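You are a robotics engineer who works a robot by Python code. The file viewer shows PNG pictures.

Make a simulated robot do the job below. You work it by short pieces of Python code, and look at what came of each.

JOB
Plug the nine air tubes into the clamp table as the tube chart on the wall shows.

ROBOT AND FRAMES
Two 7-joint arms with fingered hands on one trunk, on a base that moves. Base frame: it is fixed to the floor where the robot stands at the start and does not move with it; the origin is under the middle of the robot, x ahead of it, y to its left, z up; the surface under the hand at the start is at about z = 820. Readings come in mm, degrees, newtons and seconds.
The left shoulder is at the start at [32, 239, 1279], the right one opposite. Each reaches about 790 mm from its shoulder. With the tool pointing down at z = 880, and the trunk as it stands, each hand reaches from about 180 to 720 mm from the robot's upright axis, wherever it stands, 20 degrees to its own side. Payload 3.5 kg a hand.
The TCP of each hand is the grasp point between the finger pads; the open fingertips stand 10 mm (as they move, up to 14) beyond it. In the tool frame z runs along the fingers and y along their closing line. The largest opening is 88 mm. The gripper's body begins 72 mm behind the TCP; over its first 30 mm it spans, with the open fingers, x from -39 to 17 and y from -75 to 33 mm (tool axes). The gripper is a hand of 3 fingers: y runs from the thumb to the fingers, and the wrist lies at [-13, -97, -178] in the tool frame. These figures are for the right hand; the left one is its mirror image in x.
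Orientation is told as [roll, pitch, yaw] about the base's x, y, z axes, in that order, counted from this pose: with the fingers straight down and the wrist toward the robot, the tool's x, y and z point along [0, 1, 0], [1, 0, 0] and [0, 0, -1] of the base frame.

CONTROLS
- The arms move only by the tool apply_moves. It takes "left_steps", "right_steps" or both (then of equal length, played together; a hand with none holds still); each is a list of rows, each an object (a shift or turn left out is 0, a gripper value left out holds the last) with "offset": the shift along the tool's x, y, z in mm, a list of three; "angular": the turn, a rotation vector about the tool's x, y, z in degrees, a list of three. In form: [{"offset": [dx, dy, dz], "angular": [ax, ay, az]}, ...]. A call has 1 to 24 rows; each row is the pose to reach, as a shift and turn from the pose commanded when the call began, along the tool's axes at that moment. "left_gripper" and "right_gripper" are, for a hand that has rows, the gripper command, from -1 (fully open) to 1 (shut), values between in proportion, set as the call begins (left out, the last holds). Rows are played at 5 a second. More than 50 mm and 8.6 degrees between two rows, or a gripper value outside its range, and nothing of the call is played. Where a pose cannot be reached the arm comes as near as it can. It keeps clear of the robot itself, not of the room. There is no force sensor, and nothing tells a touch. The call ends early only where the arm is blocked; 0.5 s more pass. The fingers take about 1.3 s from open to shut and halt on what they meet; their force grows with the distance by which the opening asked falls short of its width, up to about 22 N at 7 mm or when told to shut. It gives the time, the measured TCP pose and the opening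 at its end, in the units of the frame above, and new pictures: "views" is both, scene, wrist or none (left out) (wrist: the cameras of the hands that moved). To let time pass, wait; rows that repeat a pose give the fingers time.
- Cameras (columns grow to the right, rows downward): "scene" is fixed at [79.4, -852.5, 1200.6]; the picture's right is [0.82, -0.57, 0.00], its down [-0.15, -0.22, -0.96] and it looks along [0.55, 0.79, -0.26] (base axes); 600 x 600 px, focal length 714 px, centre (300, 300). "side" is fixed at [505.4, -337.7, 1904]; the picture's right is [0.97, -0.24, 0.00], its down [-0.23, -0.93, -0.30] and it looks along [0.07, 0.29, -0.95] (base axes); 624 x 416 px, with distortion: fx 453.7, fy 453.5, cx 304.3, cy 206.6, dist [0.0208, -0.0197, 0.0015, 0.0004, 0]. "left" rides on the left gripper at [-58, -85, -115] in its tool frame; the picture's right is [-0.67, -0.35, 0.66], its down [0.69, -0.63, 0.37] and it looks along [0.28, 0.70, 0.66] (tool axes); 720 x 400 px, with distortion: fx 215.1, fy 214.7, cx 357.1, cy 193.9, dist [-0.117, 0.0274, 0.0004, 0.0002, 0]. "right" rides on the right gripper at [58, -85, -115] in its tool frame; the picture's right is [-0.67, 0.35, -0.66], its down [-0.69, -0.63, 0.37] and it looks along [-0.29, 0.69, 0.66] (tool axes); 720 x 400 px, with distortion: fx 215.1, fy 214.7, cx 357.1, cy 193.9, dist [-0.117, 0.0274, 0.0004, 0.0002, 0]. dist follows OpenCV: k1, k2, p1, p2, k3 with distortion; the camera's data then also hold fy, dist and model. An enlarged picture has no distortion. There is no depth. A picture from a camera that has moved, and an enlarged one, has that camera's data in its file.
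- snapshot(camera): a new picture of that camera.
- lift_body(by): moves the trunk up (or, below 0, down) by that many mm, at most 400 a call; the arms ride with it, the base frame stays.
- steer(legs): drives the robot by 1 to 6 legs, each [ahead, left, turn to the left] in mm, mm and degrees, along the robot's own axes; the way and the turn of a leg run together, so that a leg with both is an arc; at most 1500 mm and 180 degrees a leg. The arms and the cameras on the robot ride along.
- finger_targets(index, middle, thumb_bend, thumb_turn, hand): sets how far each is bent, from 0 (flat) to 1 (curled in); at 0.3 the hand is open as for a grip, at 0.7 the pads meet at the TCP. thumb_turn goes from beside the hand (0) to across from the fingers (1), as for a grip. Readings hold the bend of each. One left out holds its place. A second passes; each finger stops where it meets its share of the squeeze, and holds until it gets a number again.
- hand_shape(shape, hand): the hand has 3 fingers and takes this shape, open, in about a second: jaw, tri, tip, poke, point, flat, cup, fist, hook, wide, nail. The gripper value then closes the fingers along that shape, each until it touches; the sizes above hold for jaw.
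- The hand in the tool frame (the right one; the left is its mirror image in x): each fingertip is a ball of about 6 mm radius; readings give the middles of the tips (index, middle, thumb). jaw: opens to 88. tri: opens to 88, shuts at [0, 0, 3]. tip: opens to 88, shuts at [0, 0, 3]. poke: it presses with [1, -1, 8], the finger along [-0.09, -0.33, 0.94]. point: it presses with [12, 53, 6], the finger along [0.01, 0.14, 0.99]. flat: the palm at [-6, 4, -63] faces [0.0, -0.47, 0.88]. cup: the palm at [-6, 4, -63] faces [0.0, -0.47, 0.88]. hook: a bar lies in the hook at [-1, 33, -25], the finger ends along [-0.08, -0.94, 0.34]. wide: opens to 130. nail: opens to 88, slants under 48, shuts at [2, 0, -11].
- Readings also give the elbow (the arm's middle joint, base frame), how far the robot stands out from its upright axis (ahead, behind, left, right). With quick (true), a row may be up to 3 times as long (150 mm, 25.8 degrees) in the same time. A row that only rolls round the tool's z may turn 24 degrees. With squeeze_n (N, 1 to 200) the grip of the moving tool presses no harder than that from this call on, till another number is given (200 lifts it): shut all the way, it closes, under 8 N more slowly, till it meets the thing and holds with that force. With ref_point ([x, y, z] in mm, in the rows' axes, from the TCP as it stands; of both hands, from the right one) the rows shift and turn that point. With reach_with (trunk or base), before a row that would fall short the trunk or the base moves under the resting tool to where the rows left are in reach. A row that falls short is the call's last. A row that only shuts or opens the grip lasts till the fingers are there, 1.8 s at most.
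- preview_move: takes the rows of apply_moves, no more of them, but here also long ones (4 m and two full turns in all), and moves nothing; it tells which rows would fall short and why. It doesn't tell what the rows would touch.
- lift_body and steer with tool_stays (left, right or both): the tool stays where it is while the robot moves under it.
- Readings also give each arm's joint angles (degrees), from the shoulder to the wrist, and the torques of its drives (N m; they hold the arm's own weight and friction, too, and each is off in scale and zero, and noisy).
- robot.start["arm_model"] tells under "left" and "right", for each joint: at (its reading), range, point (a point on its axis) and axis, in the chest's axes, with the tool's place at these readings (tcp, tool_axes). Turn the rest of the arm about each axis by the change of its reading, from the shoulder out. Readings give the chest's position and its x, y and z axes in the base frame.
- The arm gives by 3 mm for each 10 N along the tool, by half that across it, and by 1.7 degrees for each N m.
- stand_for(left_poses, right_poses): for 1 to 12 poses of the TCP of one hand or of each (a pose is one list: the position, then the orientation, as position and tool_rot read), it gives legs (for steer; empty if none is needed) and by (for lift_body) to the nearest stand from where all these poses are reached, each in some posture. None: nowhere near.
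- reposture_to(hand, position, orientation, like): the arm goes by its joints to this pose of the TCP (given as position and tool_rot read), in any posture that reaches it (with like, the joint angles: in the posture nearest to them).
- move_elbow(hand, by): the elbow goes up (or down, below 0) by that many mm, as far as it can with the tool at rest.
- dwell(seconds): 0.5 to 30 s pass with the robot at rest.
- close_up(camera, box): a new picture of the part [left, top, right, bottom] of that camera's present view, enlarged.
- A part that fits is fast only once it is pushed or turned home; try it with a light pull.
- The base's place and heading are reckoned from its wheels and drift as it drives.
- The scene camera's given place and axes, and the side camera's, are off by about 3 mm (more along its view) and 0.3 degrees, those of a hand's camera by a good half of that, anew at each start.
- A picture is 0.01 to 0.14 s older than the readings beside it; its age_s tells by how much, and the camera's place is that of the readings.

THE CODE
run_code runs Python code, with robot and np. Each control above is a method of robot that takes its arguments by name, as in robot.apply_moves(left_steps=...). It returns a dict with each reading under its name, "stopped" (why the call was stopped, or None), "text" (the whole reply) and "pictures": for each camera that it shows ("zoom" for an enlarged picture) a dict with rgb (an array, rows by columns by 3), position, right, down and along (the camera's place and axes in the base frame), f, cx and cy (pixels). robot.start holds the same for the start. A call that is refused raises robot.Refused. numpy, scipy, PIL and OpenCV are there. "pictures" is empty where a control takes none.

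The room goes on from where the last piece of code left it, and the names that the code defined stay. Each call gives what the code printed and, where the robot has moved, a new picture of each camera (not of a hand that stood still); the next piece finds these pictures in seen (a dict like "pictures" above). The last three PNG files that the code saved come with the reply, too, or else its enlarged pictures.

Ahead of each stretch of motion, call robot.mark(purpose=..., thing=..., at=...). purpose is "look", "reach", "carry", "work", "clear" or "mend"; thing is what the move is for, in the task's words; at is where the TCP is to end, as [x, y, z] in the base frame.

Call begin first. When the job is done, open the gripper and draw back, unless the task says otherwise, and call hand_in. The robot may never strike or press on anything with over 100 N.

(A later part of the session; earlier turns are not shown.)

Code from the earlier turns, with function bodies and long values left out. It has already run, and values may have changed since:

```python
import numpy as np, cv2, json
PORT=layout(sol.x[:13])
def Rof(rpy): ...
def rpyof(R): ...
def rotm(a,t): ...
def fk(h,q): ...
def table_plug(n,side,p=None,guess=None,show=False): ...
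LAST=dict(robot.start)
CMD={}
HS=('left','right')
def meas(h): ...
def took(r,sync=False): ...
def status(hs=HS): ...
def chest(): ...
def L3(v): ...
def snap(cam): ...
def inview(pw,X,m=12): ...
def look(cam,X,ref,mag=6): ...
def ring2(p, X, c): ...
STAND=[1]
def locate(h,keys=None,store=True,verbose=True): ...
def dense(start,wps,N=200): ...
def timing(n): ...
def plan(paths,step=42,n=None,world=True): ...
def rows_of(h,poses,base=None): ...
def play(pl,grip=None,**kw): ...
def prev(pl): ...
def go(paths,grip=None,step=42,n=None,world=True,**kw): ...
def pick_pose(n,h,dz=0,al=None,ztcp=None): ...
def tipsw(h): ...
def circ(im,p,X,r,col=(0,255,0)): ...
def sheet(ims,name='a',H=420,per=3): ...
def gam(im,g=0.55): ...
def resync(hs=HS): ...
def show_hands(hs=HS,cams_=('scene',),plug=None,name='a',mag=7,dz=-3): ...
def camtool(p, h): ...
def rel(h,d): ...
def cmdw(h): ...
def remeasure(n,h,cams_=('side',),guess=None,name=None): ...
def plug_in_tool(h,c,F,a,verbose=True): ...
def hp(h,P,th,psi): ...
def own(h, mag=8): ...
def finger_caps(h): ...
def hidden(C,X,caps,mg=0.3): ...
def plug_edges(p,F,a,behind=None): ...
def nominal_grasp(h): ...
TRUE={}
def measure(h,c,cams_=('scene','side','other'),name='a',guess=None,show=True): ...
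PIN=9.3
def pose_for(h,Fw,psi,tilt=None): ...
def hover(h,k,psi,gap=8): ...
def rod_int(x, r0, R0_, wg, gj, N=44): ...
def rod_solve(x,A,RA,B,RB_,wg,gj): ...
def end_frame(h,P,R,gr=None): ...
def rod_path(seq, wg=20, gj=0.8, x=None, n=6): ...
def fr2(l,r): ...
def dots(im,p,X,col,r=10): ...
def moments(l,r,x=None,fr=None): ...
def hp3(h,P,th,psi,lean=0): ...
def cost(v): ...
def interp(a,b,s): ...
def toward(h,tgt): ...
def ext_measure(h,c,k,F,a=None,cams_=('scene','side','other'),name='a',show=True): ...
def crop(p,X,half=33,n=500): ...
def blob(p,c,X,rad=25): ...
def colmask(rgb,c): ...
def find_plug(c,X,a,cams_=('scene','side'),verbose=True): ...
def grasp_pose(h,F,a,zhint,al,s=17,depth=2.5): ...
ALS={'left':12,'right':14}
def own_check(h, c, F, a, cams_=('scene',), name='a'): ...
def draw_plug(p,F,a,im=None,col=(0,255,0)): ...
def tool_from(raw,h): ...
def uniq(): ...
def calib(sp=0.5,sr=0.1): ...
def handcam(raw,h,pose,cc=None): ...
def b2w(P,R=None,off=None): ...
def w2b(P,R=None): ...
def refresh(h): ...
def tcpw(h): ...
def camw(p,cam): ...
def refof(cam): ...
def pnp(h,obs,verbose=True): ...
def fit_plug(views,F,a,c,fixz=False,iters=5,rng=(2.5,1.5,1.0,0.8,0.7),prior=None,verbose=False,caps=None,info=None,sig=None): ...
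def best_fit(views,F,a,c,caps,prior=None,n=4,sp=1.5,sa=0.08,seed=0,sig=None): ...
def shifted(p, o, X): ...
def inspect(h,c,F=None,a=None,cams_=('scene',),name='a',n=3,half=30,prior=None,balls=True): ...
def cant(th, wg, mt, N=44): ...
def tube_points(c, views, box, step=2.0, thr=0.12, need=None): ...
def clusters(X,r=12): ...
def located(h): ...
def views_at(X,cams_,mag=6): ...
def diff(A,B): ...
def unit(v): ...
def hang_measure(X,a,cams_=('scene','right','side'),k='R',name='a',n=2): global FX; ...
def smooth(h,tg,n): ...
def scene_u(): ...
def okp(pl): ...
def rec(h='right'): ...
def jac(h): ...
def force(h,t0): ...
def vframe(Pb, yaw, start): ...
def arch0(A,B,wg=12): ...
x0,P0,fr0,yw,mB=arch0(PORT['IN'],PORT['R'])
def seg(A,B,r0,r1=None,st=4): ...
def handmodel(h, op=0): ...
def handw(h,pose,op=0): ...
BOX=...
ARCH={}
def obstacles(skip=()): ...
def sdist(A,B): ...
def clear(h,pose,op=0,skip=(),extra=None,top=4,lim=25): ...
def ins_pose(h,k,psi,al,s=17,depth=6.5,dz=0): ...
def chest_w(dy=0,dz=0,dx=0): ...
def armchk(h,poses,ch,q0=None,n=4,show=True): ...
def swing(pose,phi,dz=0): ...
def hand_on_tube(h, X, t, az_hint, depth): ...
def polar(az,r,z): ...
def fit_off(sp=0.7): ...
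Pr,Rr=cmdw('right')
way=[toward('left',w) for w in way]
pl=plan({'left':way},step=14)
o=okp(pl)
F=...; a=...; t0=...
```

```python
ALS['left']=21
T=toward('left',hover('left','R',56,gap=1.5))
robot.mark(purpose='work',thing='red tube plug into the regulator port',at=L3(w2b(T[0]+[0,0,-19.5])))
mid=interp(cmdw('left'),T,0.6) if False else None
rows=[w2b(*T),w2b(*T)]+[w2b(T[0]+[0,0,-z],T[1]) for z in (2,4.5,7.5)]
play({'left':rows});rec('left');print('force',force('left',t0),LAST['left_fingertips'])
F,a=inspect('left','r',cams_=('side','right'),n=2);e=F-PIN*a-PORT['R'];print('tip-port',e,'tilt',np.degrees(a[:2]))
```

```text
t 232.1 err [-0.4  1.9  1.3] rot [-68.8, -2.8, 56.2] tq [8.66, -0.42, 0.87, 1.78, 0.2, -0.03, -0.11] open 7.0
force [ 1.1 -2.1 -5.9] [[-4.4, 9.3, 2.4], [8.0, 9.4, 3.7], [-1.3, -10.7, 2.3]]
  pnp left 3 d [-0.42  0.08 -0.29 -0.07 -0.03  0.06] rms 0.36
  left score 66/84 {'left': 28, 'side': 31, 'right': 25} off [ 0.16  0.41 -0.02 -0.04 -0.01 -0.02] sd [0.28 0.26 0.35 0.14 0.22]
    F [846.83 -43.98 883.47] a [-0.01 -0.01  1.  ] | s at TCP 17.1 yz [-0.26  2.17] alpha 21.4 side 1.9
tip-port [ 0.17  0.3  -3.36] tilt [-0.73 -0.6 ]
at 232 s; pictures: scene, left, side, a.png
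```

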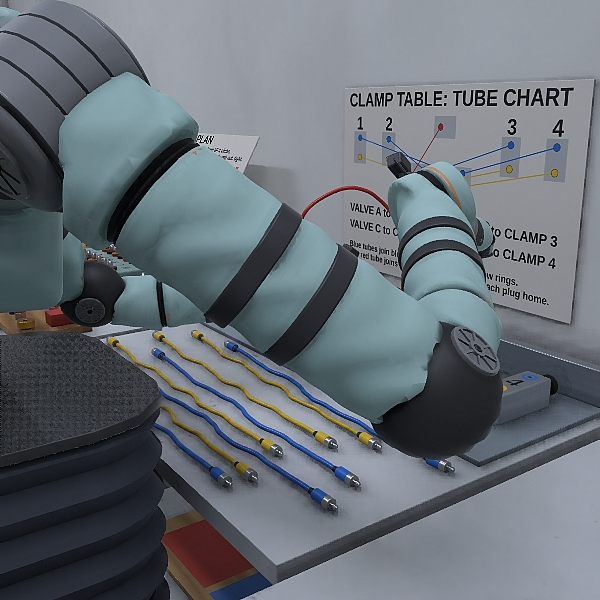

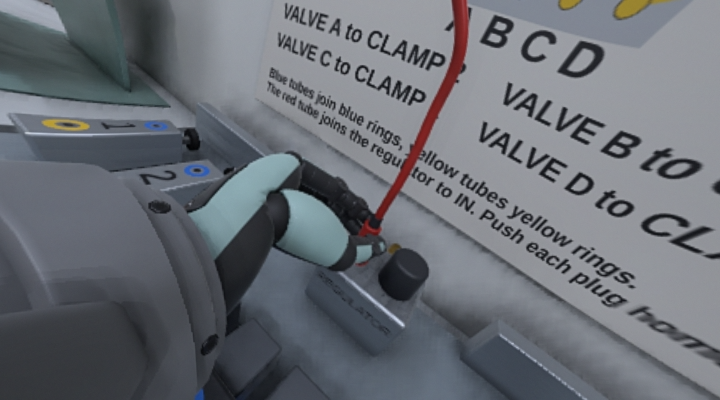

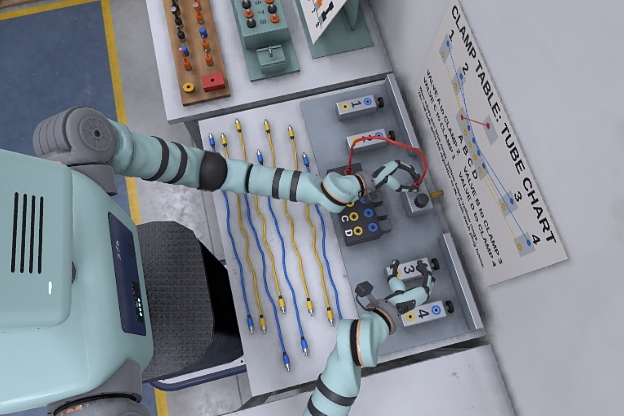

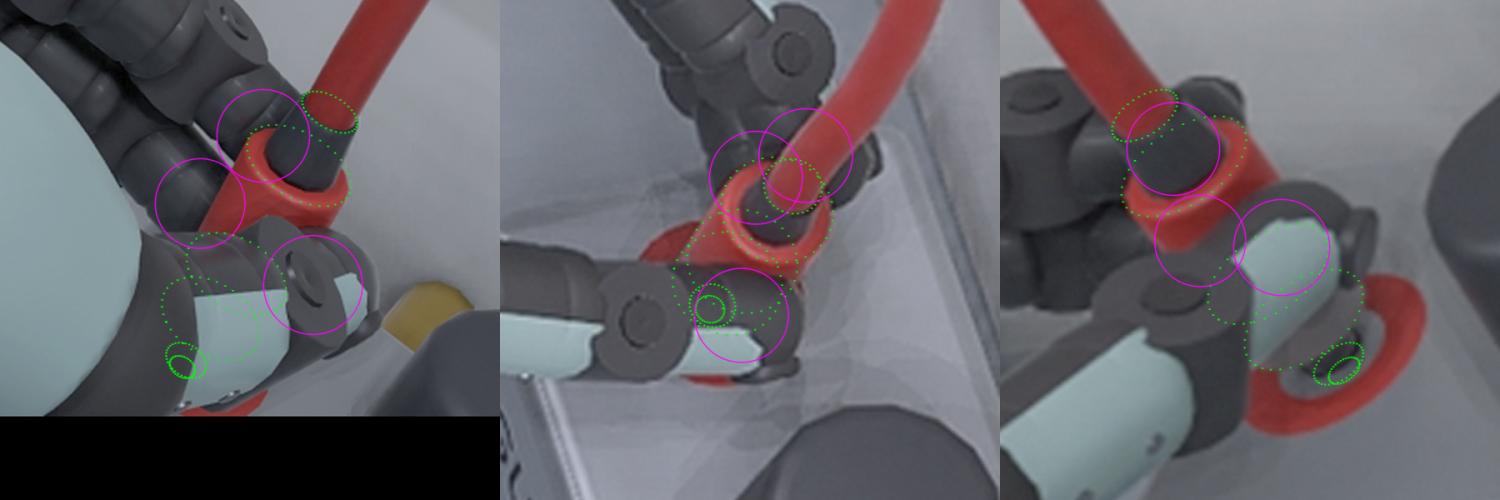

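```python
play({'left':[rel('left',[0,0,-z]) for z in (3,6,9,12)]});rec('left');print('force',force('left',t0),LAST['left_fingertips'])
F,a=inspect('left','r',PORT['R']+[0,0,0.3],np.array([0,0,1.]),cams_=('side','right'),n=2);print('F-port',F-PORT['R'],'tilt',np.degrees(a[:2]))
```

```text
t 233.5 err [1.  1.3 4.4] rot [-69.0, -2.9, 56.3] tq [5.59, -0.38, 0.27, 0.4, 0.64, -0.39, -0.32] open 7.4
force [ -1.   -2.  -10.3] [[-5.3, 10.3, 3.1], [8.0, 9.4, 3.7], [-4.6, -9.4, 2.2]]
  pnp left 3 d [-1.26  0.69 -0.77 -0.06 -0.01  0.02] rms 0.22
  left score 61/84 {'left': 28, 'side': 29, 'right': 27} off [ 0.3   0.25 -0.01 -0.03 -0.01 -0.  ] sd [0.28 0.26 0.36 0.15 0.23]
    F [847.56 -43.88 877.64] a [0.02 0.   1.  ] | s at TCP 13.2 yz [0.37 2.65] alpha 20.2 side 3.5
F-port [0.78 0.31 0.1 ] tilt [0.97 0.1 ]
at 234 s; pictures: scene, left, side, a.png
```

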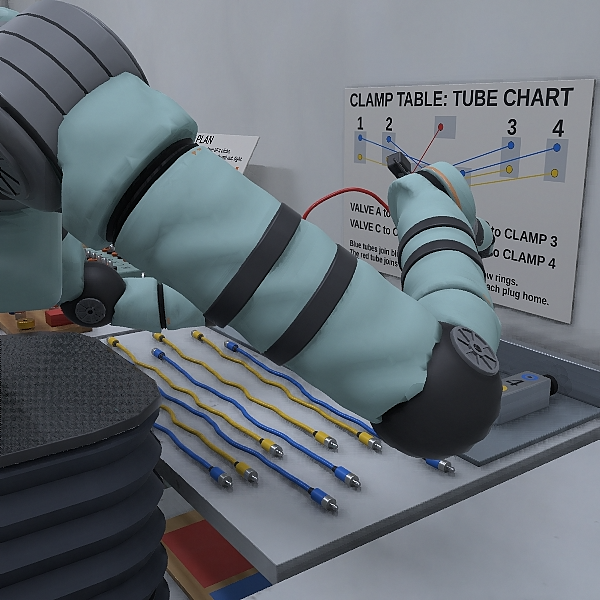

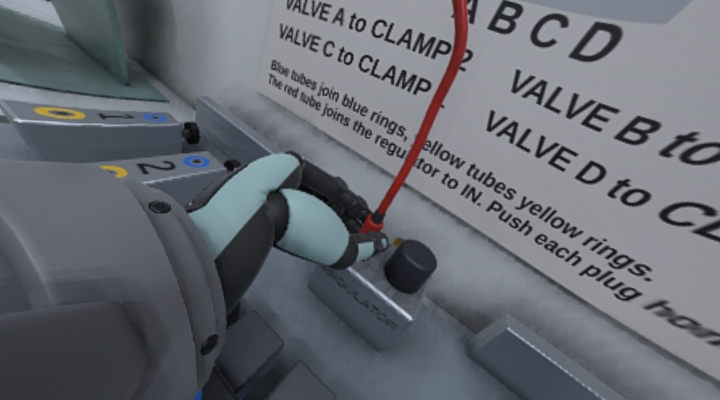

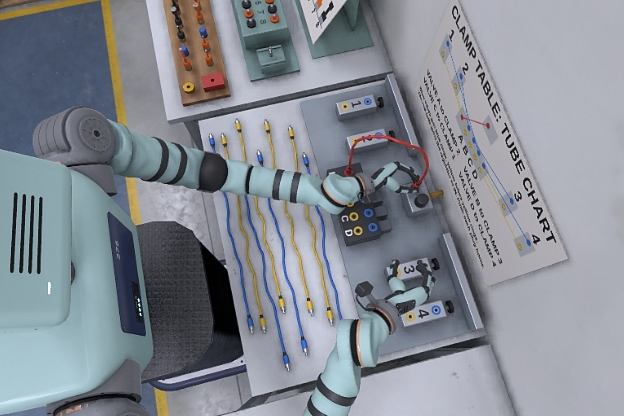

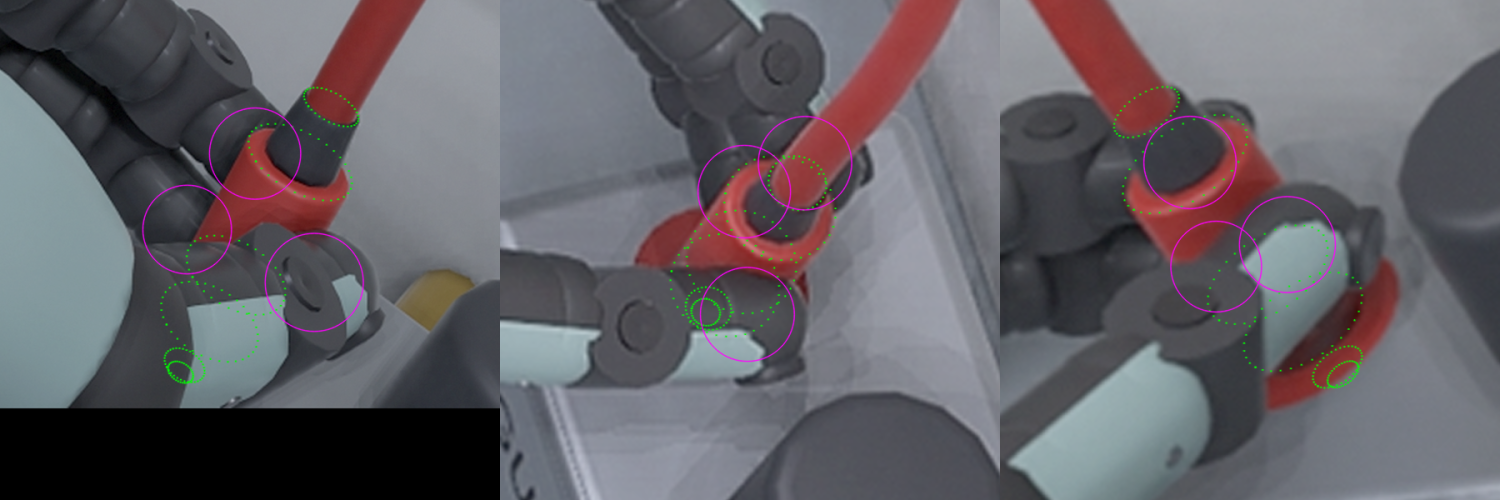

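```python
robot.mark(purpose='work',thing='light pull on the red plug in the regulator',at=L3(rel('left',[0,0,11])[0]))
play({'left':[rel('left',[0,0,z]) for z in (4.5,8.5,11)]});rec('left');print('force',force('left',t0),LAST['left_fingertips'])
F,a=inspect('left','r',PORT['R']+[0,0,0.3],np.array([0,0,1.]),cams_=('side','right'),n=2);print('F-port',F-PORT['R'],'tilt',np.degrees(a[:2]))
```

```text
t 235.1 err [ 0.3  1.1 -1.6] rot [-68.5, -2.7, 56.3] tq [14.95, 1.19, 2.66, 7.31, -0.81, 0.59, 0.21] open 8.0
force [-1.7  0.3  6.4] [[-5.0, 7.7, 2.8], [8.0, 9.4, 3.7], [1.2, -11.2, 1.8]]
  pnp left 3 d [-0.87  0.33 -0.56 -0.09 -0.02  0.06] rms 0.31
  left score 60/75 {'left': 28, 'side': 22, 'right': 25} off [ 0.07  0.36 -0.09 -0.06  0.04 -0.08] sd [0.28 0.26 0.36 0.15 0.22]
    F [846.61 -44.18 877.76] a [-0.07 -0.01  1.  ] | s at TCP 19.3 yz [-0.68  0.45] alpha 24.5 side 0.2
F-port [-0.17  0.01  0.22] tilt [-3.86 -0.32]
at 235 s; pictures: scene, left, side, a.png
```

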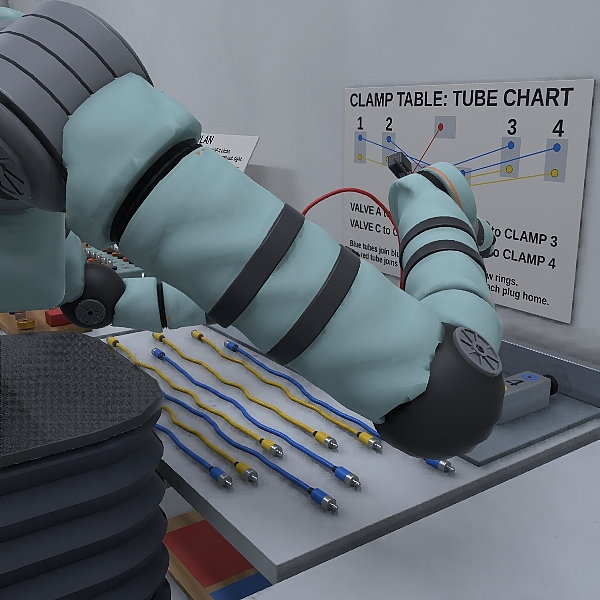

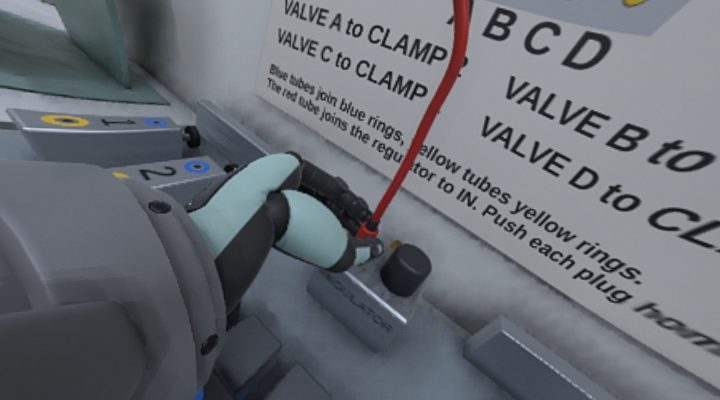

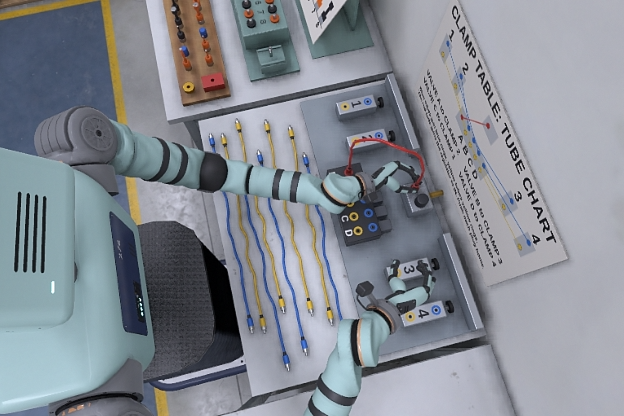

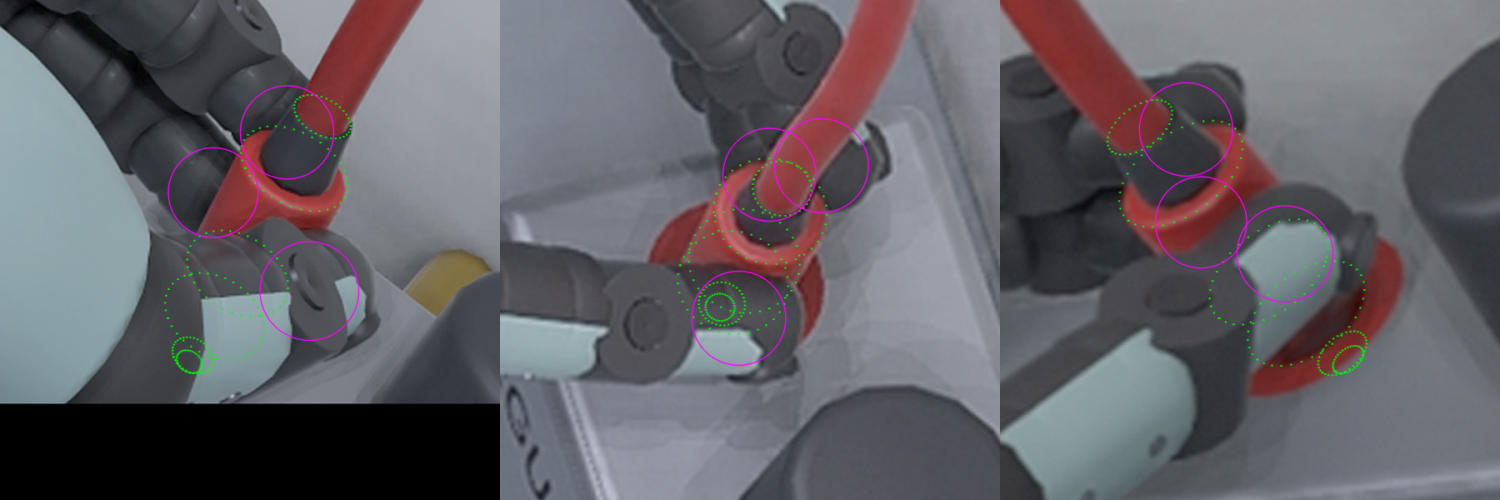

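```python
SEATED=['IN','R']
def scan(h,k,occ,al=7,psis=range(40,96,5),op=3):
    global SEATED
    keep=SEATED;SEATED=['IN','R']+occ;out=[]
    for psi in psis:
        c=[x for x in clear(h,ins_pose(h,k,psi,al,s=14),op=op,top=20,lim=30) if not(x[1] in('middle','thumb','index','palm') and x[2] in BOX) and x[2] not in('table','plate')]
        out.append('%d:%s'%(psi,'%.0f %s/%s'%(c[0][0],c[0][1][:3],c[0][2].replace('plug ','').replace('tube ','')) if c else 'ok'))
    SEATED=keep;print(h[0],k,occ,'|',' '.join(out))
scan('left','Db',[]);scan('left','Bb',['Db']);scan('right','Ab',['Db','Bb']);scan('right','Cb',['Db','Bb','Ab'])
scan('right','Ab',['Db']);scan('left','Bb',['Db','Ab','Cb'])
B4=['Ab','Bb','Cb','Db']
scan('right','Cy',B4);scan('right','Ay',B4+['Cy']);scan('left','By',B4+['Cy','Ay']);scan('left','Dy',B4+['Cy','Ay','By'])
scan('left','Dy',B4);scan('right','Cy',B4+['Dy'])
for k,h,occ in (('4b','right',[]),('3b','right',['4b']),('2b','left',['Ab']),('1b','left',['2b']),('1y','left',['1b','2b']),('2y','left',['1b','2b','1y']),('3y','right',['3b','4b']),('4y','right',['3b','4b','3y'])):
    scan(h,k,occ,psis=range(10,90,10))
```

```text
l Db [] | 40:ok 45:ok 50:ok 55:ok 60:ok 65:ok 70:ok 75:ok 80:ok 85:ok 90:ok 95:ok
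l Bb ['Db'] | 40:-9 mid/IN 45:-3 mid/IN 50:3 mid/IN 55:8 mid/IN 60:13 mid/IN 65:18 mid/IN 70:22 mid/IN 75:25 ind/IN 80:28 ind/IN 85:ok 90:27 fla/valve 95:21 fla/valve
r Ab ['Db', 'Bb'] | 40:-12 mid/Bb 45:-13 ind/Bb 50:-10 ind/Bb 55:-8 ind/Bb 60:-5 ind/Bb 65:-3 ind/Bb 70:-1 ind/Bb 75:1 ind/Bb 80:3 ind/Bb 85:1 thu/IN 90:-2 thu/IN 95:-5 thu/IN
r Cb ['Db', 'Bb', 'Ab'] | 40:-12 mid/Db 45:-13 ind/Db 50:-10 ind/Db 55:-8 ind/Db 60:-5 ind/Db 65:-3 ind/Db 70:-1 ind/Db 75:1 ind/Db 80:3 ind/Db 85:5 ind/Db 90:6 thu/Bb 95:4 thu/Bb
r Ab ['Db'] | 40:19 thu/IN 45:19 thu/IN 50:18 thu/IN 55:16 thu/IN 60:14 thu/IN 65:11 thu/IN 70:9 thu/IN 75:6 thu/IN 80:3 thu/IN 85:1 thu/IN 90:-2 thu/IN 95:-5 thu/IN
l Bb ['Db', 'Ab', 'Cb'] | 40:-12 mid/Ab 45:-12 ind/Ab 50:-10 ind/Ab 55:-8 ind/Ab 60:-5 ind/Ab 65:-3 ind/Ab 70:-0 ind/Ab 75:2 ind/Ab 80:4 ind/Ab 85:6 ind/Ab 90:6 thu/Cb 95:4 thu/Cb
r Cy ['Ab', 'Bb', 'Cb', 'Db'] | 40:15 ind/Cb 45:16 ind/Cb 50:17 ind/Cb 55:18 ind/Cb 60:19 ind/Cb 65:20 ind/Cb 70:21 ind/Cb 75:22 ind/Cb 80:24 ind/Cb 85:25 ind/Cb 90:26 ind/Cb 95:27 ind/Cb
r Ay ['Ab', 'Bb', 'Cb', 'Db', 'Cy'] | 40:3 mid/Cy 45:8 mid/Cy 50:12 mid/Cy 55:16 mid/Cy 60:19 ind/Ab 65:20 ind/Ab 70:21 ind/Ab 75:22 thu/IN 80:21 thu/IN 85:20 thu/IN 90:19 thu/IN 95:19 thu/IN
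l By ['Ab', 'Bb', 'Cb', 'Db', 'Cy', 'Ay'] | 40:-12 mid/Ay 45:-12 ind/Ay 50:-10 ind/Ay 55:-8 ind/Ay 60:-5 ind/Ay 65:-3 ind/Ay 70:-0 ind/Ay 75:2 ind/Ay 80:4 ind/Ay 85:6 ind/Ay 90:6 thu/Cy 95:4 thu/Cy
l Dy ['Ab', 'Bb', 'Cb', 'Db', 'Cy', 'Ay', 'By'] | 40:-12 mid/Cy 45:-12 ind/Cy 50:-10 ind/Cy 55:-8 ind/Cy 60:-5 ind/Cy 65:-3 ind/Cy 70:-0 ind/Cy 75:2 ind/Cy 80:4 ind/Cy 85:6 ind/Cy 90:8 ind/Cy 95:10 ind/Cy
l Dy ['Ab', 'Bb', 'Cb', 'Db'] | 40:15 ind/Db 45:16 ind/Db 50:17 ind/Db 55:18 ind/Db 60:19 ind/Db 65:20 ind/Db 70:21 ind/Db 75:23 ind/Db 80:24 ind/Db 85:25 ind/Db 90:26 ind/Db 95:27 thu/Db
r Cy ['Ab', 'Bb', 'Cb', 'Db', 'Dy'] | 40:-12 mid/Dy 45:-13 ind/Dy 50:-10 ind/Dy 55:-8 ind/Dy 60:-5 ind/Dy 65:-3 ind/Dy 70:-1 ind/Dy 75:1 ind/Dy 80:3 ind/Dy 85:5 ind/Dy 90:8 ind/Dy 95:10 ind/Dy
r 4b [] | 10:ok 20:ok 30:ok 40:ok 50:ok 60:ok 70:ok 80:ok
r 3b ['4b'] | 10:-14 fla/clamp4 20:-10 fla/clamp4 30:6 fla/clamp4 40:22 mid/4b 50:ok 60:ok 70:ok 80:12 wri/valve
l 2b ['Ab'] | 10:-14 fla/clamp1 20:-11 fla/clamp1 30:4 fla/clamp1 40:20 fla/clamp1 50:ok 60:ok 70:13 wri/valve 80:-9 wri/valve
l 1b ['2b'] | 10:ok 20:ok 30:ok 40:ok 50:ok 60:ok 70:ok 80:ok
l 1y ['1b', '2b'] | 10:ok 20:ok 30:ok 40:ok 50:ok 60:ok 70:ok 80:ok
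l 2y ['1b', '2b', '1y'] | 10:2 pal/1y 20:7 pal/1y 30:13 pal/1y 40:22 mid/1y 50:ok 60:ok 70:ok 80:17 fla/valve
r 3y ['3b', '4b'] | 10:25 fla/clamp4 20:ok 30:ok 40:ok 50:ok 60:ok 70:ok 80:ok
r 4y ['3b', '4b', '3y'] | 10:ok 20:ok 30:ok 40:ok 50:ok 60:ok 70:ok 80:ok
at 235 s; pictures: none, as the robot has not moved
```

```python
import re
def why(t):
    if 'every row' in t: return 'ok'
    m=re.search(r'\(row (\d+): ([^;(]*)[^;]*; short by ([\d.]+)',t);return 'r%s %s %s'%(m.group(1),m.group(2).replace('the arm would meet the ','').replace("robot's ",'')[:9],m.group(3)) if m else t[:60]
for x in (725,689):
  for y in (60,20,-20,-60,-110):
    out=[]
    for psi in (50,60,70,78,85):
        PORT['tmp']=np.array([x,y,867.5]);I=ins_pose('left','tmp',psi,7,s=17);del PORT['tmp']
        s0=hp('left',[640,y+90,950],70,min(psi,50))
        pl={'left':[w2b(*p) for p in [s0,(I[0]+[-40,15,45],I[1]),(I[0]+[0,0,20],I[1]),(I[0]+[0,0,-9],I[1])]]}
        out.append('%d:%s'%(psi,why(okp(pl)[1])))
    print(x,'dy',y+155,' | '.join(out))
```

```text
725 dy 215 50:ok | 60:ok | 70:ok | 78:ok | 85:r4 body 27.0
725 dy 175 50:ok | 60:ok | 70:ok | 78:r4 body 15.0 | 85:r3 body 31.0
725 dy 135 50:ok | 60:ok | 70:r4 body 4.0 | 78:r3 body 15.0 | 85:r3 body 51.0
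725 dy 95 50:ok | 60:ok | 70:r4 body 27.0 | 78:r3 body 46.0 | 85:r2 body 8.0
725 dy 45 50:ok | 60:r4 body 11.0 | 70:r3 body 42.0 | 78:r2 body 8.0 | 85:r2 body 15.0
689 dy 215 50:ok | 60:ok | 70:ok | 78:ok | 85:r4 body 23.0
689 dy 175 50:ok | 60:ok | 70:ok | 78:r4 body 13.0 | 85:r3 body 26.0
689 dy 135 50:ok | 60:ok | 70:ok | 78:r3 body 11.0 | 85:r3 body 47.0
689 dy 95 50:ok | 60:ok | 70:r4 body 22.0 | 78:r3 body 49.0 | 85:r2 body 7.0
689 dy 45 50:ok | 60:r4 body 5.0 | 70:r3 body 36.0 | 78:r2 joint 7 a 7.0 | 85:r2 body 13.0
at 235 s; pictures: scene, side
```

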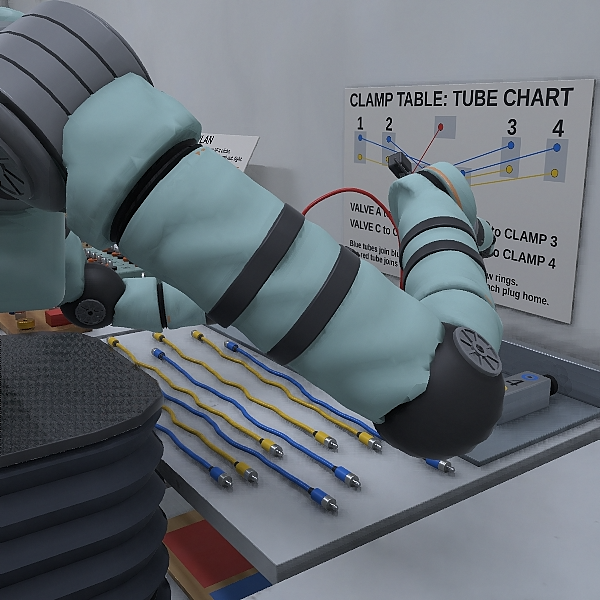

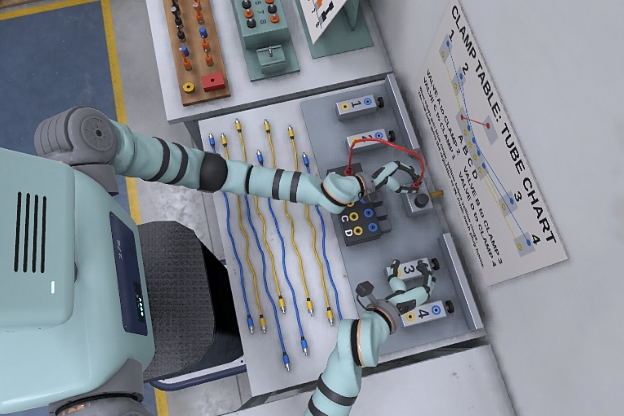

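```python
def feas(h,x,y,psi,al,dz=0,turn=0):
    sg=1 if h=='left' else -1
    PORT['tmp']=np.array([x,y,867.5+dz]);I=ins_pose(h,'tmp',psi,al,s=17);del PORT['tmp']
    s0=hp(h,[640,y+sg*90,950+dz],70,min(psi,50));c=np.array([161.,-155,0]);Rz=rotm([0,0,1],np.radians(-turn))
    ps=[s0,(I[0]+[-40,sg*15,45],I[1]),(I[0]+[0,0,20],I[1]),(I[0]+[0,0,-9],I[1])]
    return why(okp({h:[w2b(c+Rz@(P-c),Rz@R) for P,R in ps]})[1])
for dz,al in ((40,7),(80,7),(0,14),(40,14)):
  for y in (20,-38,-110):
    print('dz',dz,'al',al,'dy',y+155,' | '.join('%d:%s'%(psi,feas('left',725,y,psi,al,dz)) for psi in (60,70,78,85)))
for turn in (-8,-14):
  for y in (-38,-110): print('turn',turn,'dy',y+155,' | '.join('%d:%s'%(psi,feas('left',725,y,psi,6,0,turn)) for psi in (70,78,85)))
```

```text
dz 40 al 7 dy 175 60:ok | 70:ok | 78:ok | 85:r4 body 14.0
dz 40 al 7 dy 117 60:ok | 70:ok | 78:r4 body 18.0 | 85:r3 body 41.0
dz 40 al 7 dy 45 60:ok | 70:r3 body 5.0 | 78:r3 body 51.0 | 85:r2 body 11.0
dz 80 al 7 dy 175 60:ok | 70:ok | 78:ok | 85:ok
dz 80 al 7 dy 117 60:ok | 70:ok | 78:ok | 85:r3 body 5.0
dz 80 al 7 dy 45 60:ok | 70:ok | 78:r3 body 35.0 | 85:r2 body 7.0
dz 0 al 14 dy 175 60:ok | 70:ok | 78:ok | 85:ok
dz 0 al 14 dy 117 60:ok | 70:ok | 78:ok | 85:r3 body 27.0
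dz 0 al 14 dy 45 60:ok | 70:r4 body 17.0 | 78:r3 body 49.0 | 85:r2 body 11.0
dz 40 al 14 dy 175 60:ok | 70:ok | 78:ok | 85:ok
dz 40 al 14 dy 117 60:ok | 70:ok | 78:ok | 85:r4 body 20.0
dz 40 al 14 dy 45 60:ok | 70:ok | 78:r3 body 23.0 | 85:r2 body 7.0
turn -8 dy 117 70:r4 body 13.0 | 78:r3 body 32.0 | 85:r2 joint 7 a 5.0
turn -8 dy 45 70:r3 body 38.0 | 78:r2 joint 7 a 7.0 | 85:r2 body 13.0
turn -14 dy 117 70:r4 joint 7 a 9.0 | 78:r3 body 28.0 | 85:r2 body 5.0
turn -14 dy 45 70:r3 body 32.0 | 78:r2 joint 7 a 6.0 | 85:r2 body 12.0
at 235 s; pictures: scene, side
```

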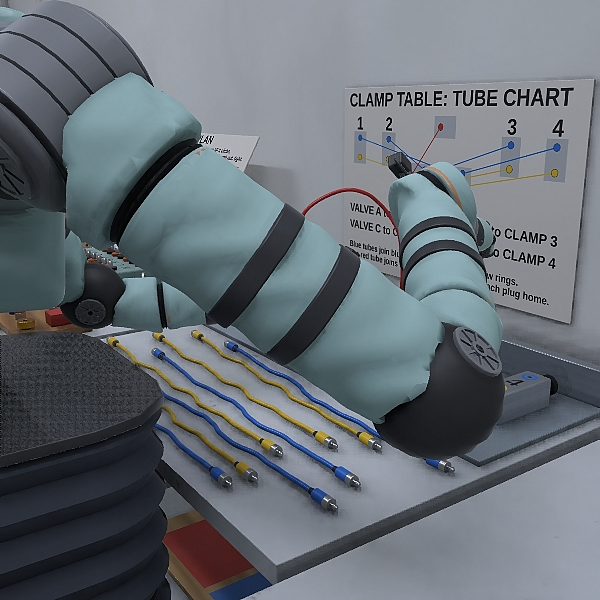

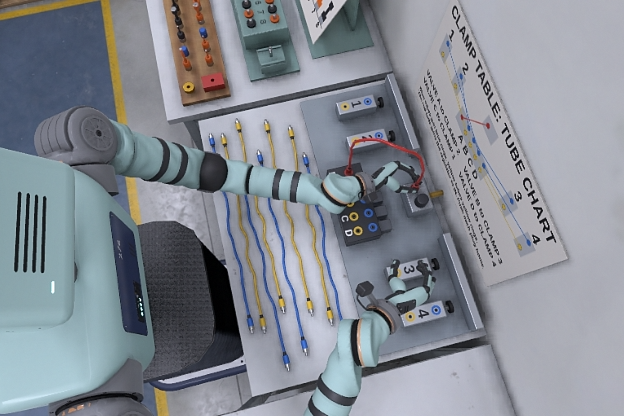

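```python
for dz in (40,60):
  for y in (-2,-50,-100,-150):
    print('right dz',dz,'dy',-(y+155),' | '.join('%d:%s'%(psi,feas('right',725,y,psi,6,dz)) for psi in (28,35,42,50)))
scan('right','Ab',[],al=5,psis=range(20,60,5))
scan('left','2b',['Ab'],al=5,psis=range(25,75,5))
for y in (114,60,10):
    print('left 2b dy',y+155,' | '.join('%d:%s'%(psi,feas('left',807,y,psi,6,40)) for psi in (35,45,55,65)))
```

```text
right dz 40 dy -153 28:r2 other arm 63.0 | 35:r2 other arm 66.0 | 42:r2 other arm 68.0 | 50:r2 other arm 70.0
right dz 40 dy -105 28:r2 other arm 22.0 | 35:r2 other arm 24.0 | 42:r2 other arm 26.0 | 50:r2 other arm 28.0
right dz 40 dy -55 28:ok | 35:ok | 42:ok | 50:r4 body 3.0
right dz 40 dy -5 28:ok | 35:ok | 42:ok | 50:ok
right dz 60 dy -153 28:r2 other arm 45.0 | 35:r2 other arm 49.0 | 42:r2 other arm 51.0 | 50:r2 other arm 54.0
right dz 60 dy -105 28:r2 other arm 10.0 | 35:r2 other arm 13.0 | 42:r2 other arm 15.0 | 50:r2 other arm 18.0
right dz 60 dy -55 28:ok | 35:ok | 42:ok | 50:ok
right dz 60 dy -5 28:ok | 35:ok | 42:ok | 50:ok
r Ab [] | 20:-5 fla/valve 25:4 fla/valve 30:13 fla/valve 35:20 thu/IN 40:19 thu/IN 45:19 thu/IN 50:18 thu/IN 55:16 thu/IN
l 2b ['Ab'] | 25:-5 fla/clamp1 30:3 fla/clamp1 35:11 fla/clamp1 40:19 fla/clamp1 45:26 fla/clamp1 50:ok 55:ok 60:ok 65:24 wri/valve 70:11 wri/valve
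left 2b dy 269 35:ok | 45:ok | 55:ok | 65:ok
left 2b dy 215 35:ok | 45:ok | 55:ok | 65:ok
left 2b dy 165 35:ok | 45:ok | 55:ok | 65:ok
at 235 s; pictures: scene, side
```

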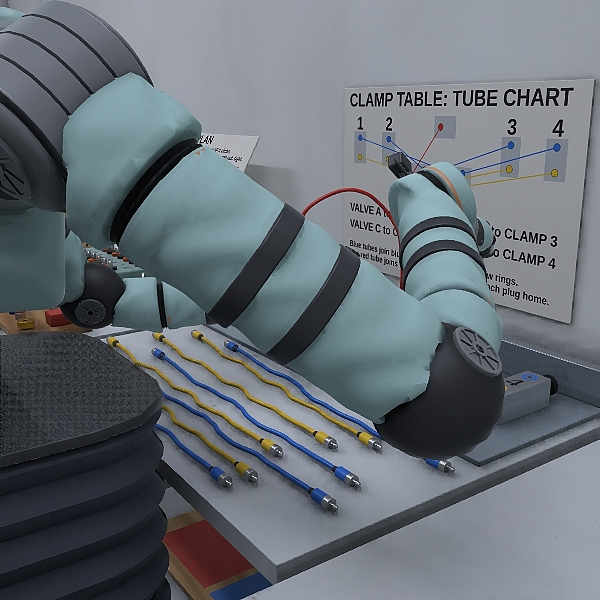

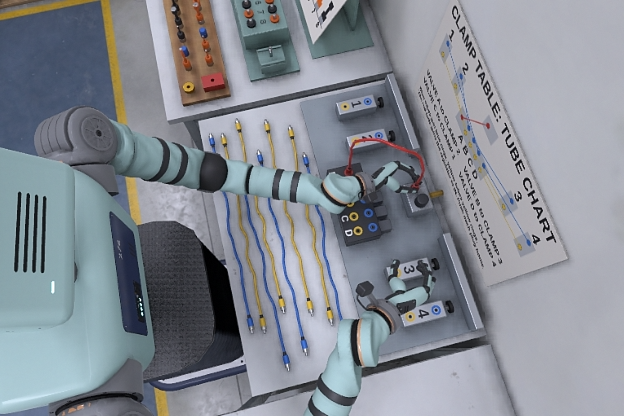

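```python
SG=17.0;AL=4
P,R=TRUE['left'];dP=cmdw('left')[0]-P;Pl,Rl=cmdw('left');Pl=Pl+[0,0,-1.5]
pkL=pick_pose(9,'left',al=4,ztcp=830);pkR=pick_pose(9,'right',al=4,ztcp=830);print(pkL[0],rpyof(pkL[1]),pkR[0],rpyof(pkR[1]))
shift=np.array([0,115,-40.])
Lw=[(Pl-16*Rl[:,2]+[0,0,2],Rl),(Pl+[-45,-8,22],Rl),(Pl+[-110,-28,40],Rof([-62,0,56])),(Pl+[-185,-15,50],Rof([-38,0,38])),(pkL[0]+[0,0,70]-shift,pkL[1])]
Rw=[hp('right',[670,-370,990],35,10),(pkR[0]+[0,0,70]-shift,pkR[1])]
pl=plan({'left':Lw,'right':Rw},step=34);pl={'left':[w2b(Pl,Rl)]*2+pl['left'],'right':[CMD['right']]*2+pl['right']};print(okp(pl),len(pl['left']))
for ps in pl['left'][1:]:
    Pw,Rw_=b2w(*ps);print(Pw.round(0),clear('left',(Pw-dP,Rw_),op=4.5,top=3))
```

```text
[617.59 109.48 830.  ] [ 4.    0.   -0.58] [ 611.08 -360.42  830.  ] [-4.    0.   -0.25]
(True, 'every row is in reach') 22
[846. -45. 898.] [(0.8, 'index', 'plug R'), (2.9, 'thumb', 'knob'), (3.5, 'middle', 'reg')]
[832. -37. 906.] [(7.4, 'index', 'plug R'), (8.7, 'index', 'tube red'), (11.9, 'middle', 'reg')]
[805. -51. 918.] [(19.7, 'index', 'tube red'), (19.9, 'index', 'plug R'), (24.8, 'middle', 'reg')]
[776. -63. 927.] []
[746. -72. 935.] []
[722. -73. 940.] []
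[704. -71. 943.] []
[688. -68. 945.] []
[675. -65. 947.] []
[665. -62. 947.] []
[657. -58. 948.] []
[650. -54. 948.] []
[643. -50. 947.] []
[637. -45. 947.] []
[632. -40. 947.] []
[627. -34. 946.] []
[623. -28. 945.] []
[620. -21. 944.] []
[618. -14. 942.] []
[618.  -9. 941.] []
[618.  -6. 940.] []
at 235 s; pictures: scene, side
```

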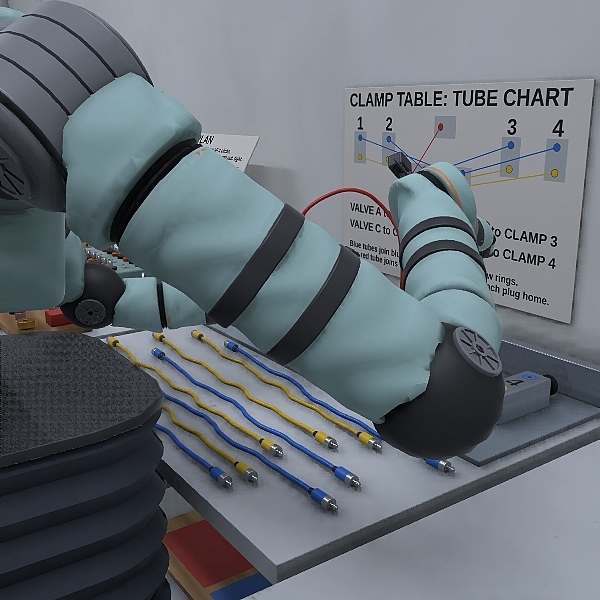

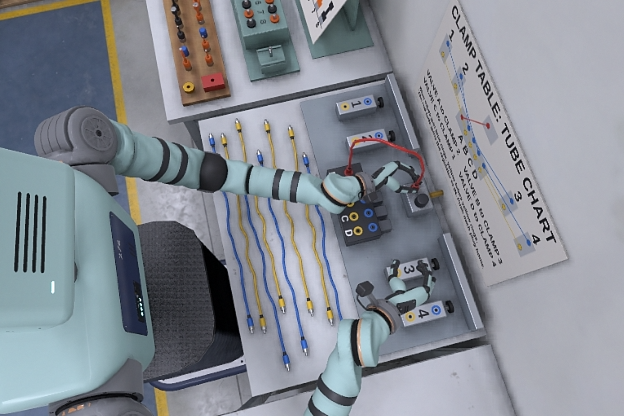

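```python
pl['left']=pl['left'][:3]+[w2b(Pl-7*Rl[:,2]+[0,0,1],Rl)]+pl['left'][3:];pl['right']=[CMD['right']]+pl['right']
pl['left'][2]=w2b(Pl-1*Rl[:,2],Rl)
pl['left']=pl['left'][:5]+[interp(pl['left'][4],pl['left'][5],0.4)]+pl['left'][5:];pl['right']=[CMD['right']]+pl['right']
print(len(pl['left']),len(pl['right']),[p[0].round(0) for p in pl['left'][:8]])
robot.mark(purpose='clear',thing='red plug in the regulator',at=L3(pl['left'][-1][0]))
play(pl,grip={'left':0.56,'right':0.47});status()
V=[look(cam,PORT['R']+[0,0,15],refof(cam),6)[1] for cam in ('scene','side','left')]
V2=[look(cam,PORT['IN']+[0,0,15],refof(cam),6)[1] for cam in ('scene','side','left')]
sheet([crop(p,PORT['R']+[0,0,12],35)['rgb'] for p in V]+[crop(p,PORT['IN']+[0,0,12],35)['rgb'] for p in V2],'a',H=420)
```

```text
24 24 [array([845., -44., 898.]), array([845., -44., 898.]), array([844., -44., 898.]), array([839., -41., 902.]), array([804., -50., 918.]), array([793., -55., 922.]), array([775., -62., 928.]), array([745., -71., 936.])]
t 241.0 stopped None base [161.3, -155.2, 0.4] chest [157.9, -156.4, 1203.3]
  left [616.5, -5.6, 941.2] [4.2, -0.2, -0.2] open 19.8 q [31.2, 25.5, -26.5, 122.5, 58.3, -130.5, 86.9] elbow [366.0, 184.9, 966.6] cmd [616.16  -5.64 940.5 ] [ 4.    0.   -0.31]
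  right [609.1, -474.3, 940.8] [-4.1, 0.0, -0.2] open 22.6 q [33.1, 78.6, -39.2, 124.7, 64.8, -78.2, 80.5] elbow [311.0, -675.4, 1152.7] cmd [ 611.9  -475.57  940.5 ] [-4.    0.    0.02]
at 241 s; pictures: scene, right, left, side, a.png
```

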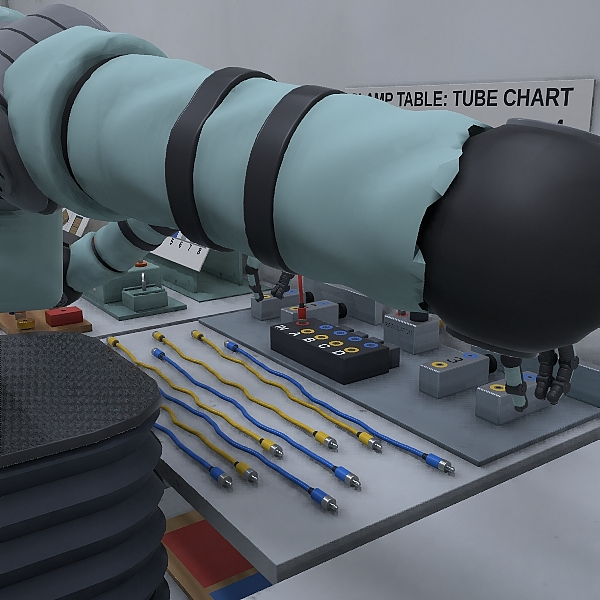

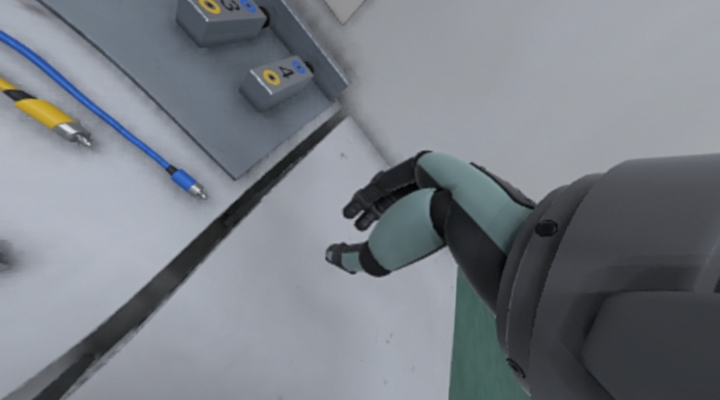

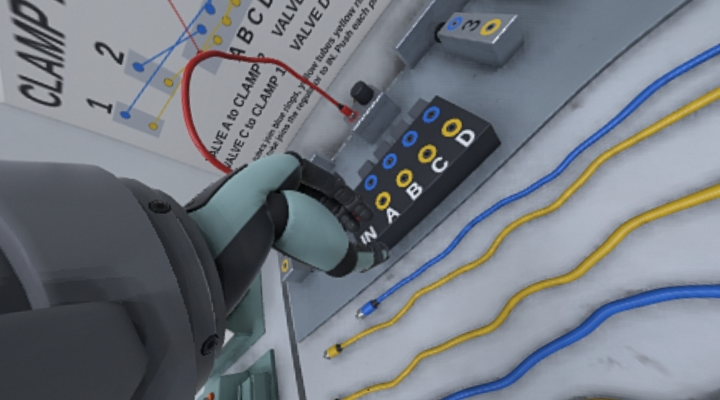

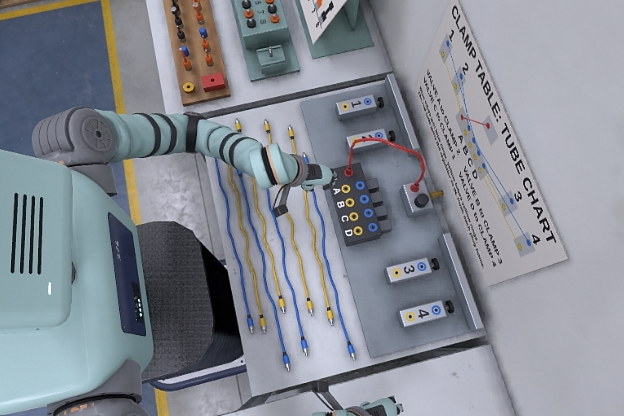

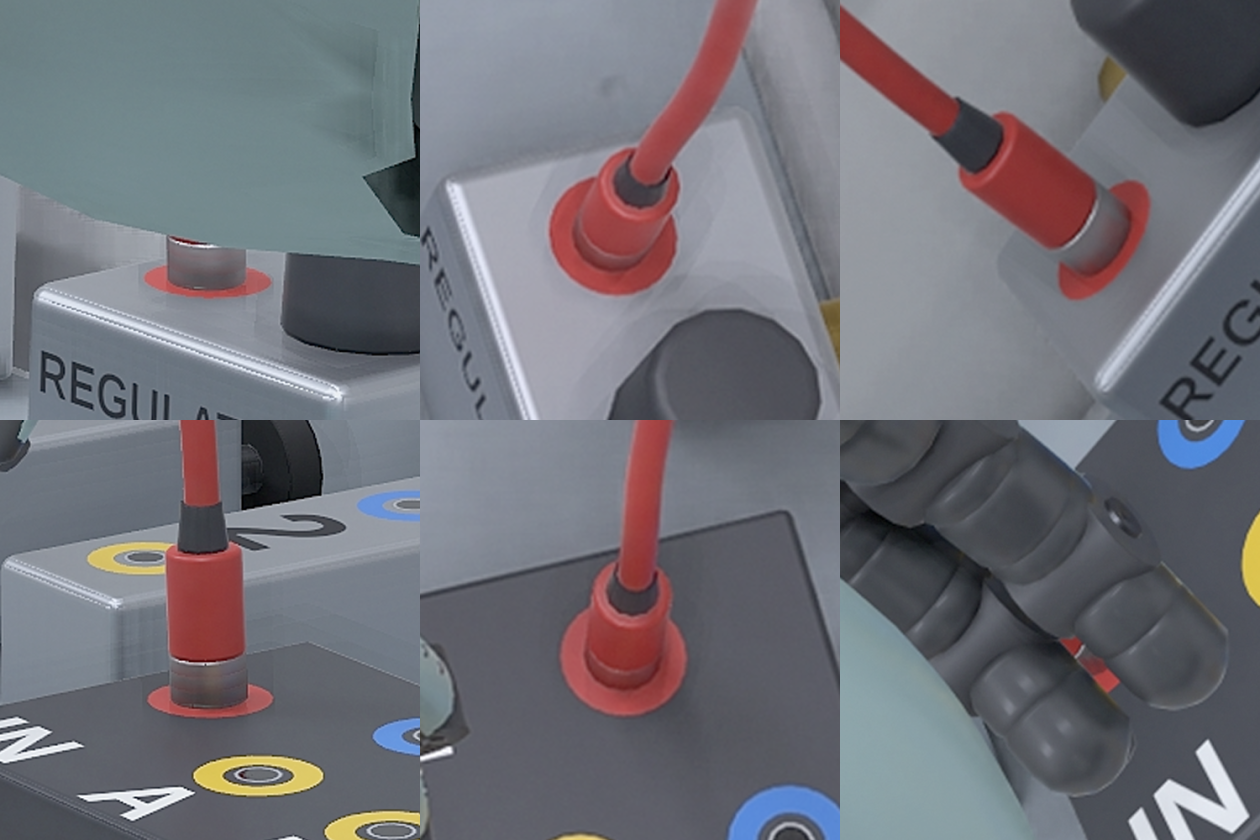

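```python
ims=[]
for n in (1,2,3,4,5,6,8,9):
    ims+=remeasure(n,'right',cams_=('side','scene'))[:1]
ims+=remeasure(9,'left',cams_=('scene',)) if False else []
X=np.array([775,0,1000.]);FX={'left':located('left')}
V=[look('side',X,refof('side'),3)[1],FX['left'][0](look('left',X,refof('left'),1.8)[1])]
Xs=tube_points('r',V,[[680,880],[-70,90],[915,1110]],step=2.0)
for c in sorted([c for c in clusters(Xs,14) if c[1]>10],key=lambda c:c[0][0]): print(c[0].round(0),c[1],end='; ')
sheet([crop(p,X,130,600)['rgb'] for p in V],'a',H=500)
```

```text
n [45, 29] med 0.11 off [ 0. -0. -0.  0.]
1 right [ 395.49 -265.12  825.9 ] moved [-0.09 -0.09 -0.  ] yaw 0.1
   n [45, 28] med 0.14 off [ 0. -0. -0.  0.]
2 right [ 422.99 -271.82  825.9 ] moved [-0.2  -0.09 -0.  ] yaw -0.2
   n [45, 33] med 0.11 off [ 0. -0. -0.  0.]
3 right [ 457.14 -363.65  825.9 ] moved [ 0.15 -0.14 -0.  ] yaw 1.4
   n [45, 33] med 0.13 off [ 0. -0. -0.  0.]
4 right [ 475.77 -240.28  825.9 ] moved [-0.14 -0.06 -0.  ] yaw 0.7
   n [45, 40] med 0.1 off [ 0. -0.  0.  0.]
5 right [ 503.68 -342.01  825.9 ] moved [ 0.01 -0.04 -0.  ] yaw -0.2
   n [45, 37] med 0.13 off [ 0. -0.  0.  0.]
6 right [ 537.38 -261.1   825.9 ] moved [-0.1  0.  -0. ] yaw -0.7
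   n [45, 33] med 0.13 off [-0. -0.  0.  0.]
8 right [ 576.81 -293.19  825.9 ] moved [ 0.04 -0.14 -0.  ] yaw -2.7
   n [45, 41] med 0.12 off [-0. -0.  0.  0.]
9 right [ 604.72 -377.55  825.9 ] moved [-6.29 -0.13 -0.  ] yaw 3.6
[ 683.   -1. 1063.] 54; [ 690.   17. 1053.] 83; [ 699.   31. 1042.] 182; [ 705.   40. 1028.] 173; [ 714.   42. 1035.] 70; [ 716.   48. 1021.] 41; [ 717.   33. 1052.] 199; [ 732.   25. 1065.] 134; [ 748.   14. 1074.] 120; [ 762.    0. 1080.] 109; [ 779.  -13. 1079.] 109; [ 784.  -29. 1097.] 27; [ 795.  -20. 1071.] 90; [ 811.  -24. 1058.] 93; [ 824.  -29. 1042.] 93; [ 831.  -39. 1024.] 116; [ 837.  -44. 1001.] 119; [840. -45. 924.] 180; [841. -44. 981.] 75; [842. -45. 963.] 136; [844. -45. 942.] 156; [850. -42. 921.] 18;
at 241 s; pictures: a.png
```

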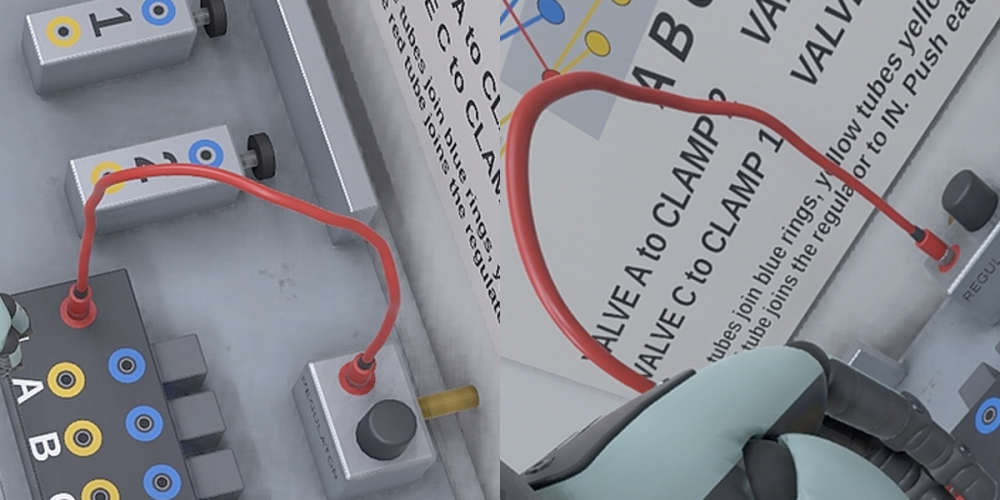

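```python
robot.mark(purpose='reach',thing='first blue tube (both plugs)',at=L3(CMD['left'][0]+[0,115,-40]))
r=took(robot.steer(legs=[[0,115,0]]));print(r['stopped'],r['robot x, y, heading'])
r=took(robot.lift_body(by=-40));print(r['stopped']);resync();STAND[0]=3;status()
obs={h:locate(h,verbose=False) for h in HS};print({h:len(o) for h,o in obs.items()})
OFF=fit_off()
ims=remeasure(9,'left',cams_=('scene',)) if False else []
sheet([gam(snap(c)['rgb'],0.8) for c in HS],'a',H=400,per=2)
```

```text
None [159.8, -41.0, -0.0]
None
t 243.8 stopped None base [159.8, -41.2, -0.0] chest [170.5, -43.6, 1163.1]
  left [613.4, 108.5, 900.3] [3.9, 0.0, -0.4] open 19.8 q [23.8, -2.1, -9.2, 124.9, 36.9, -133.0, 57.1] elbow [320.7, 172.5, 878.9] cmd [613.4 108.5 900.3] [ 3.9  0.  -0.4]
  right [609.3, -360.0, 902.1] [-4.2, 0.0, -0.2] open 22.6 q [31.3, 80.0, -35.3, 127.5, 65.0, -79.4, 81.7] elbow [314.2, -566.9, 1113.8] cmd [ 609.3 -360.   902.1] [-4.2  0.  -0.2]
{'left': 10, 'right': 4}
OFF [ 0.86 -0.81 -0.11] 2 [ 0.4  0.   0.6 -0.4 -0.   0.3]
at 244 s; pictures: scene, right, left, side, a.png
```

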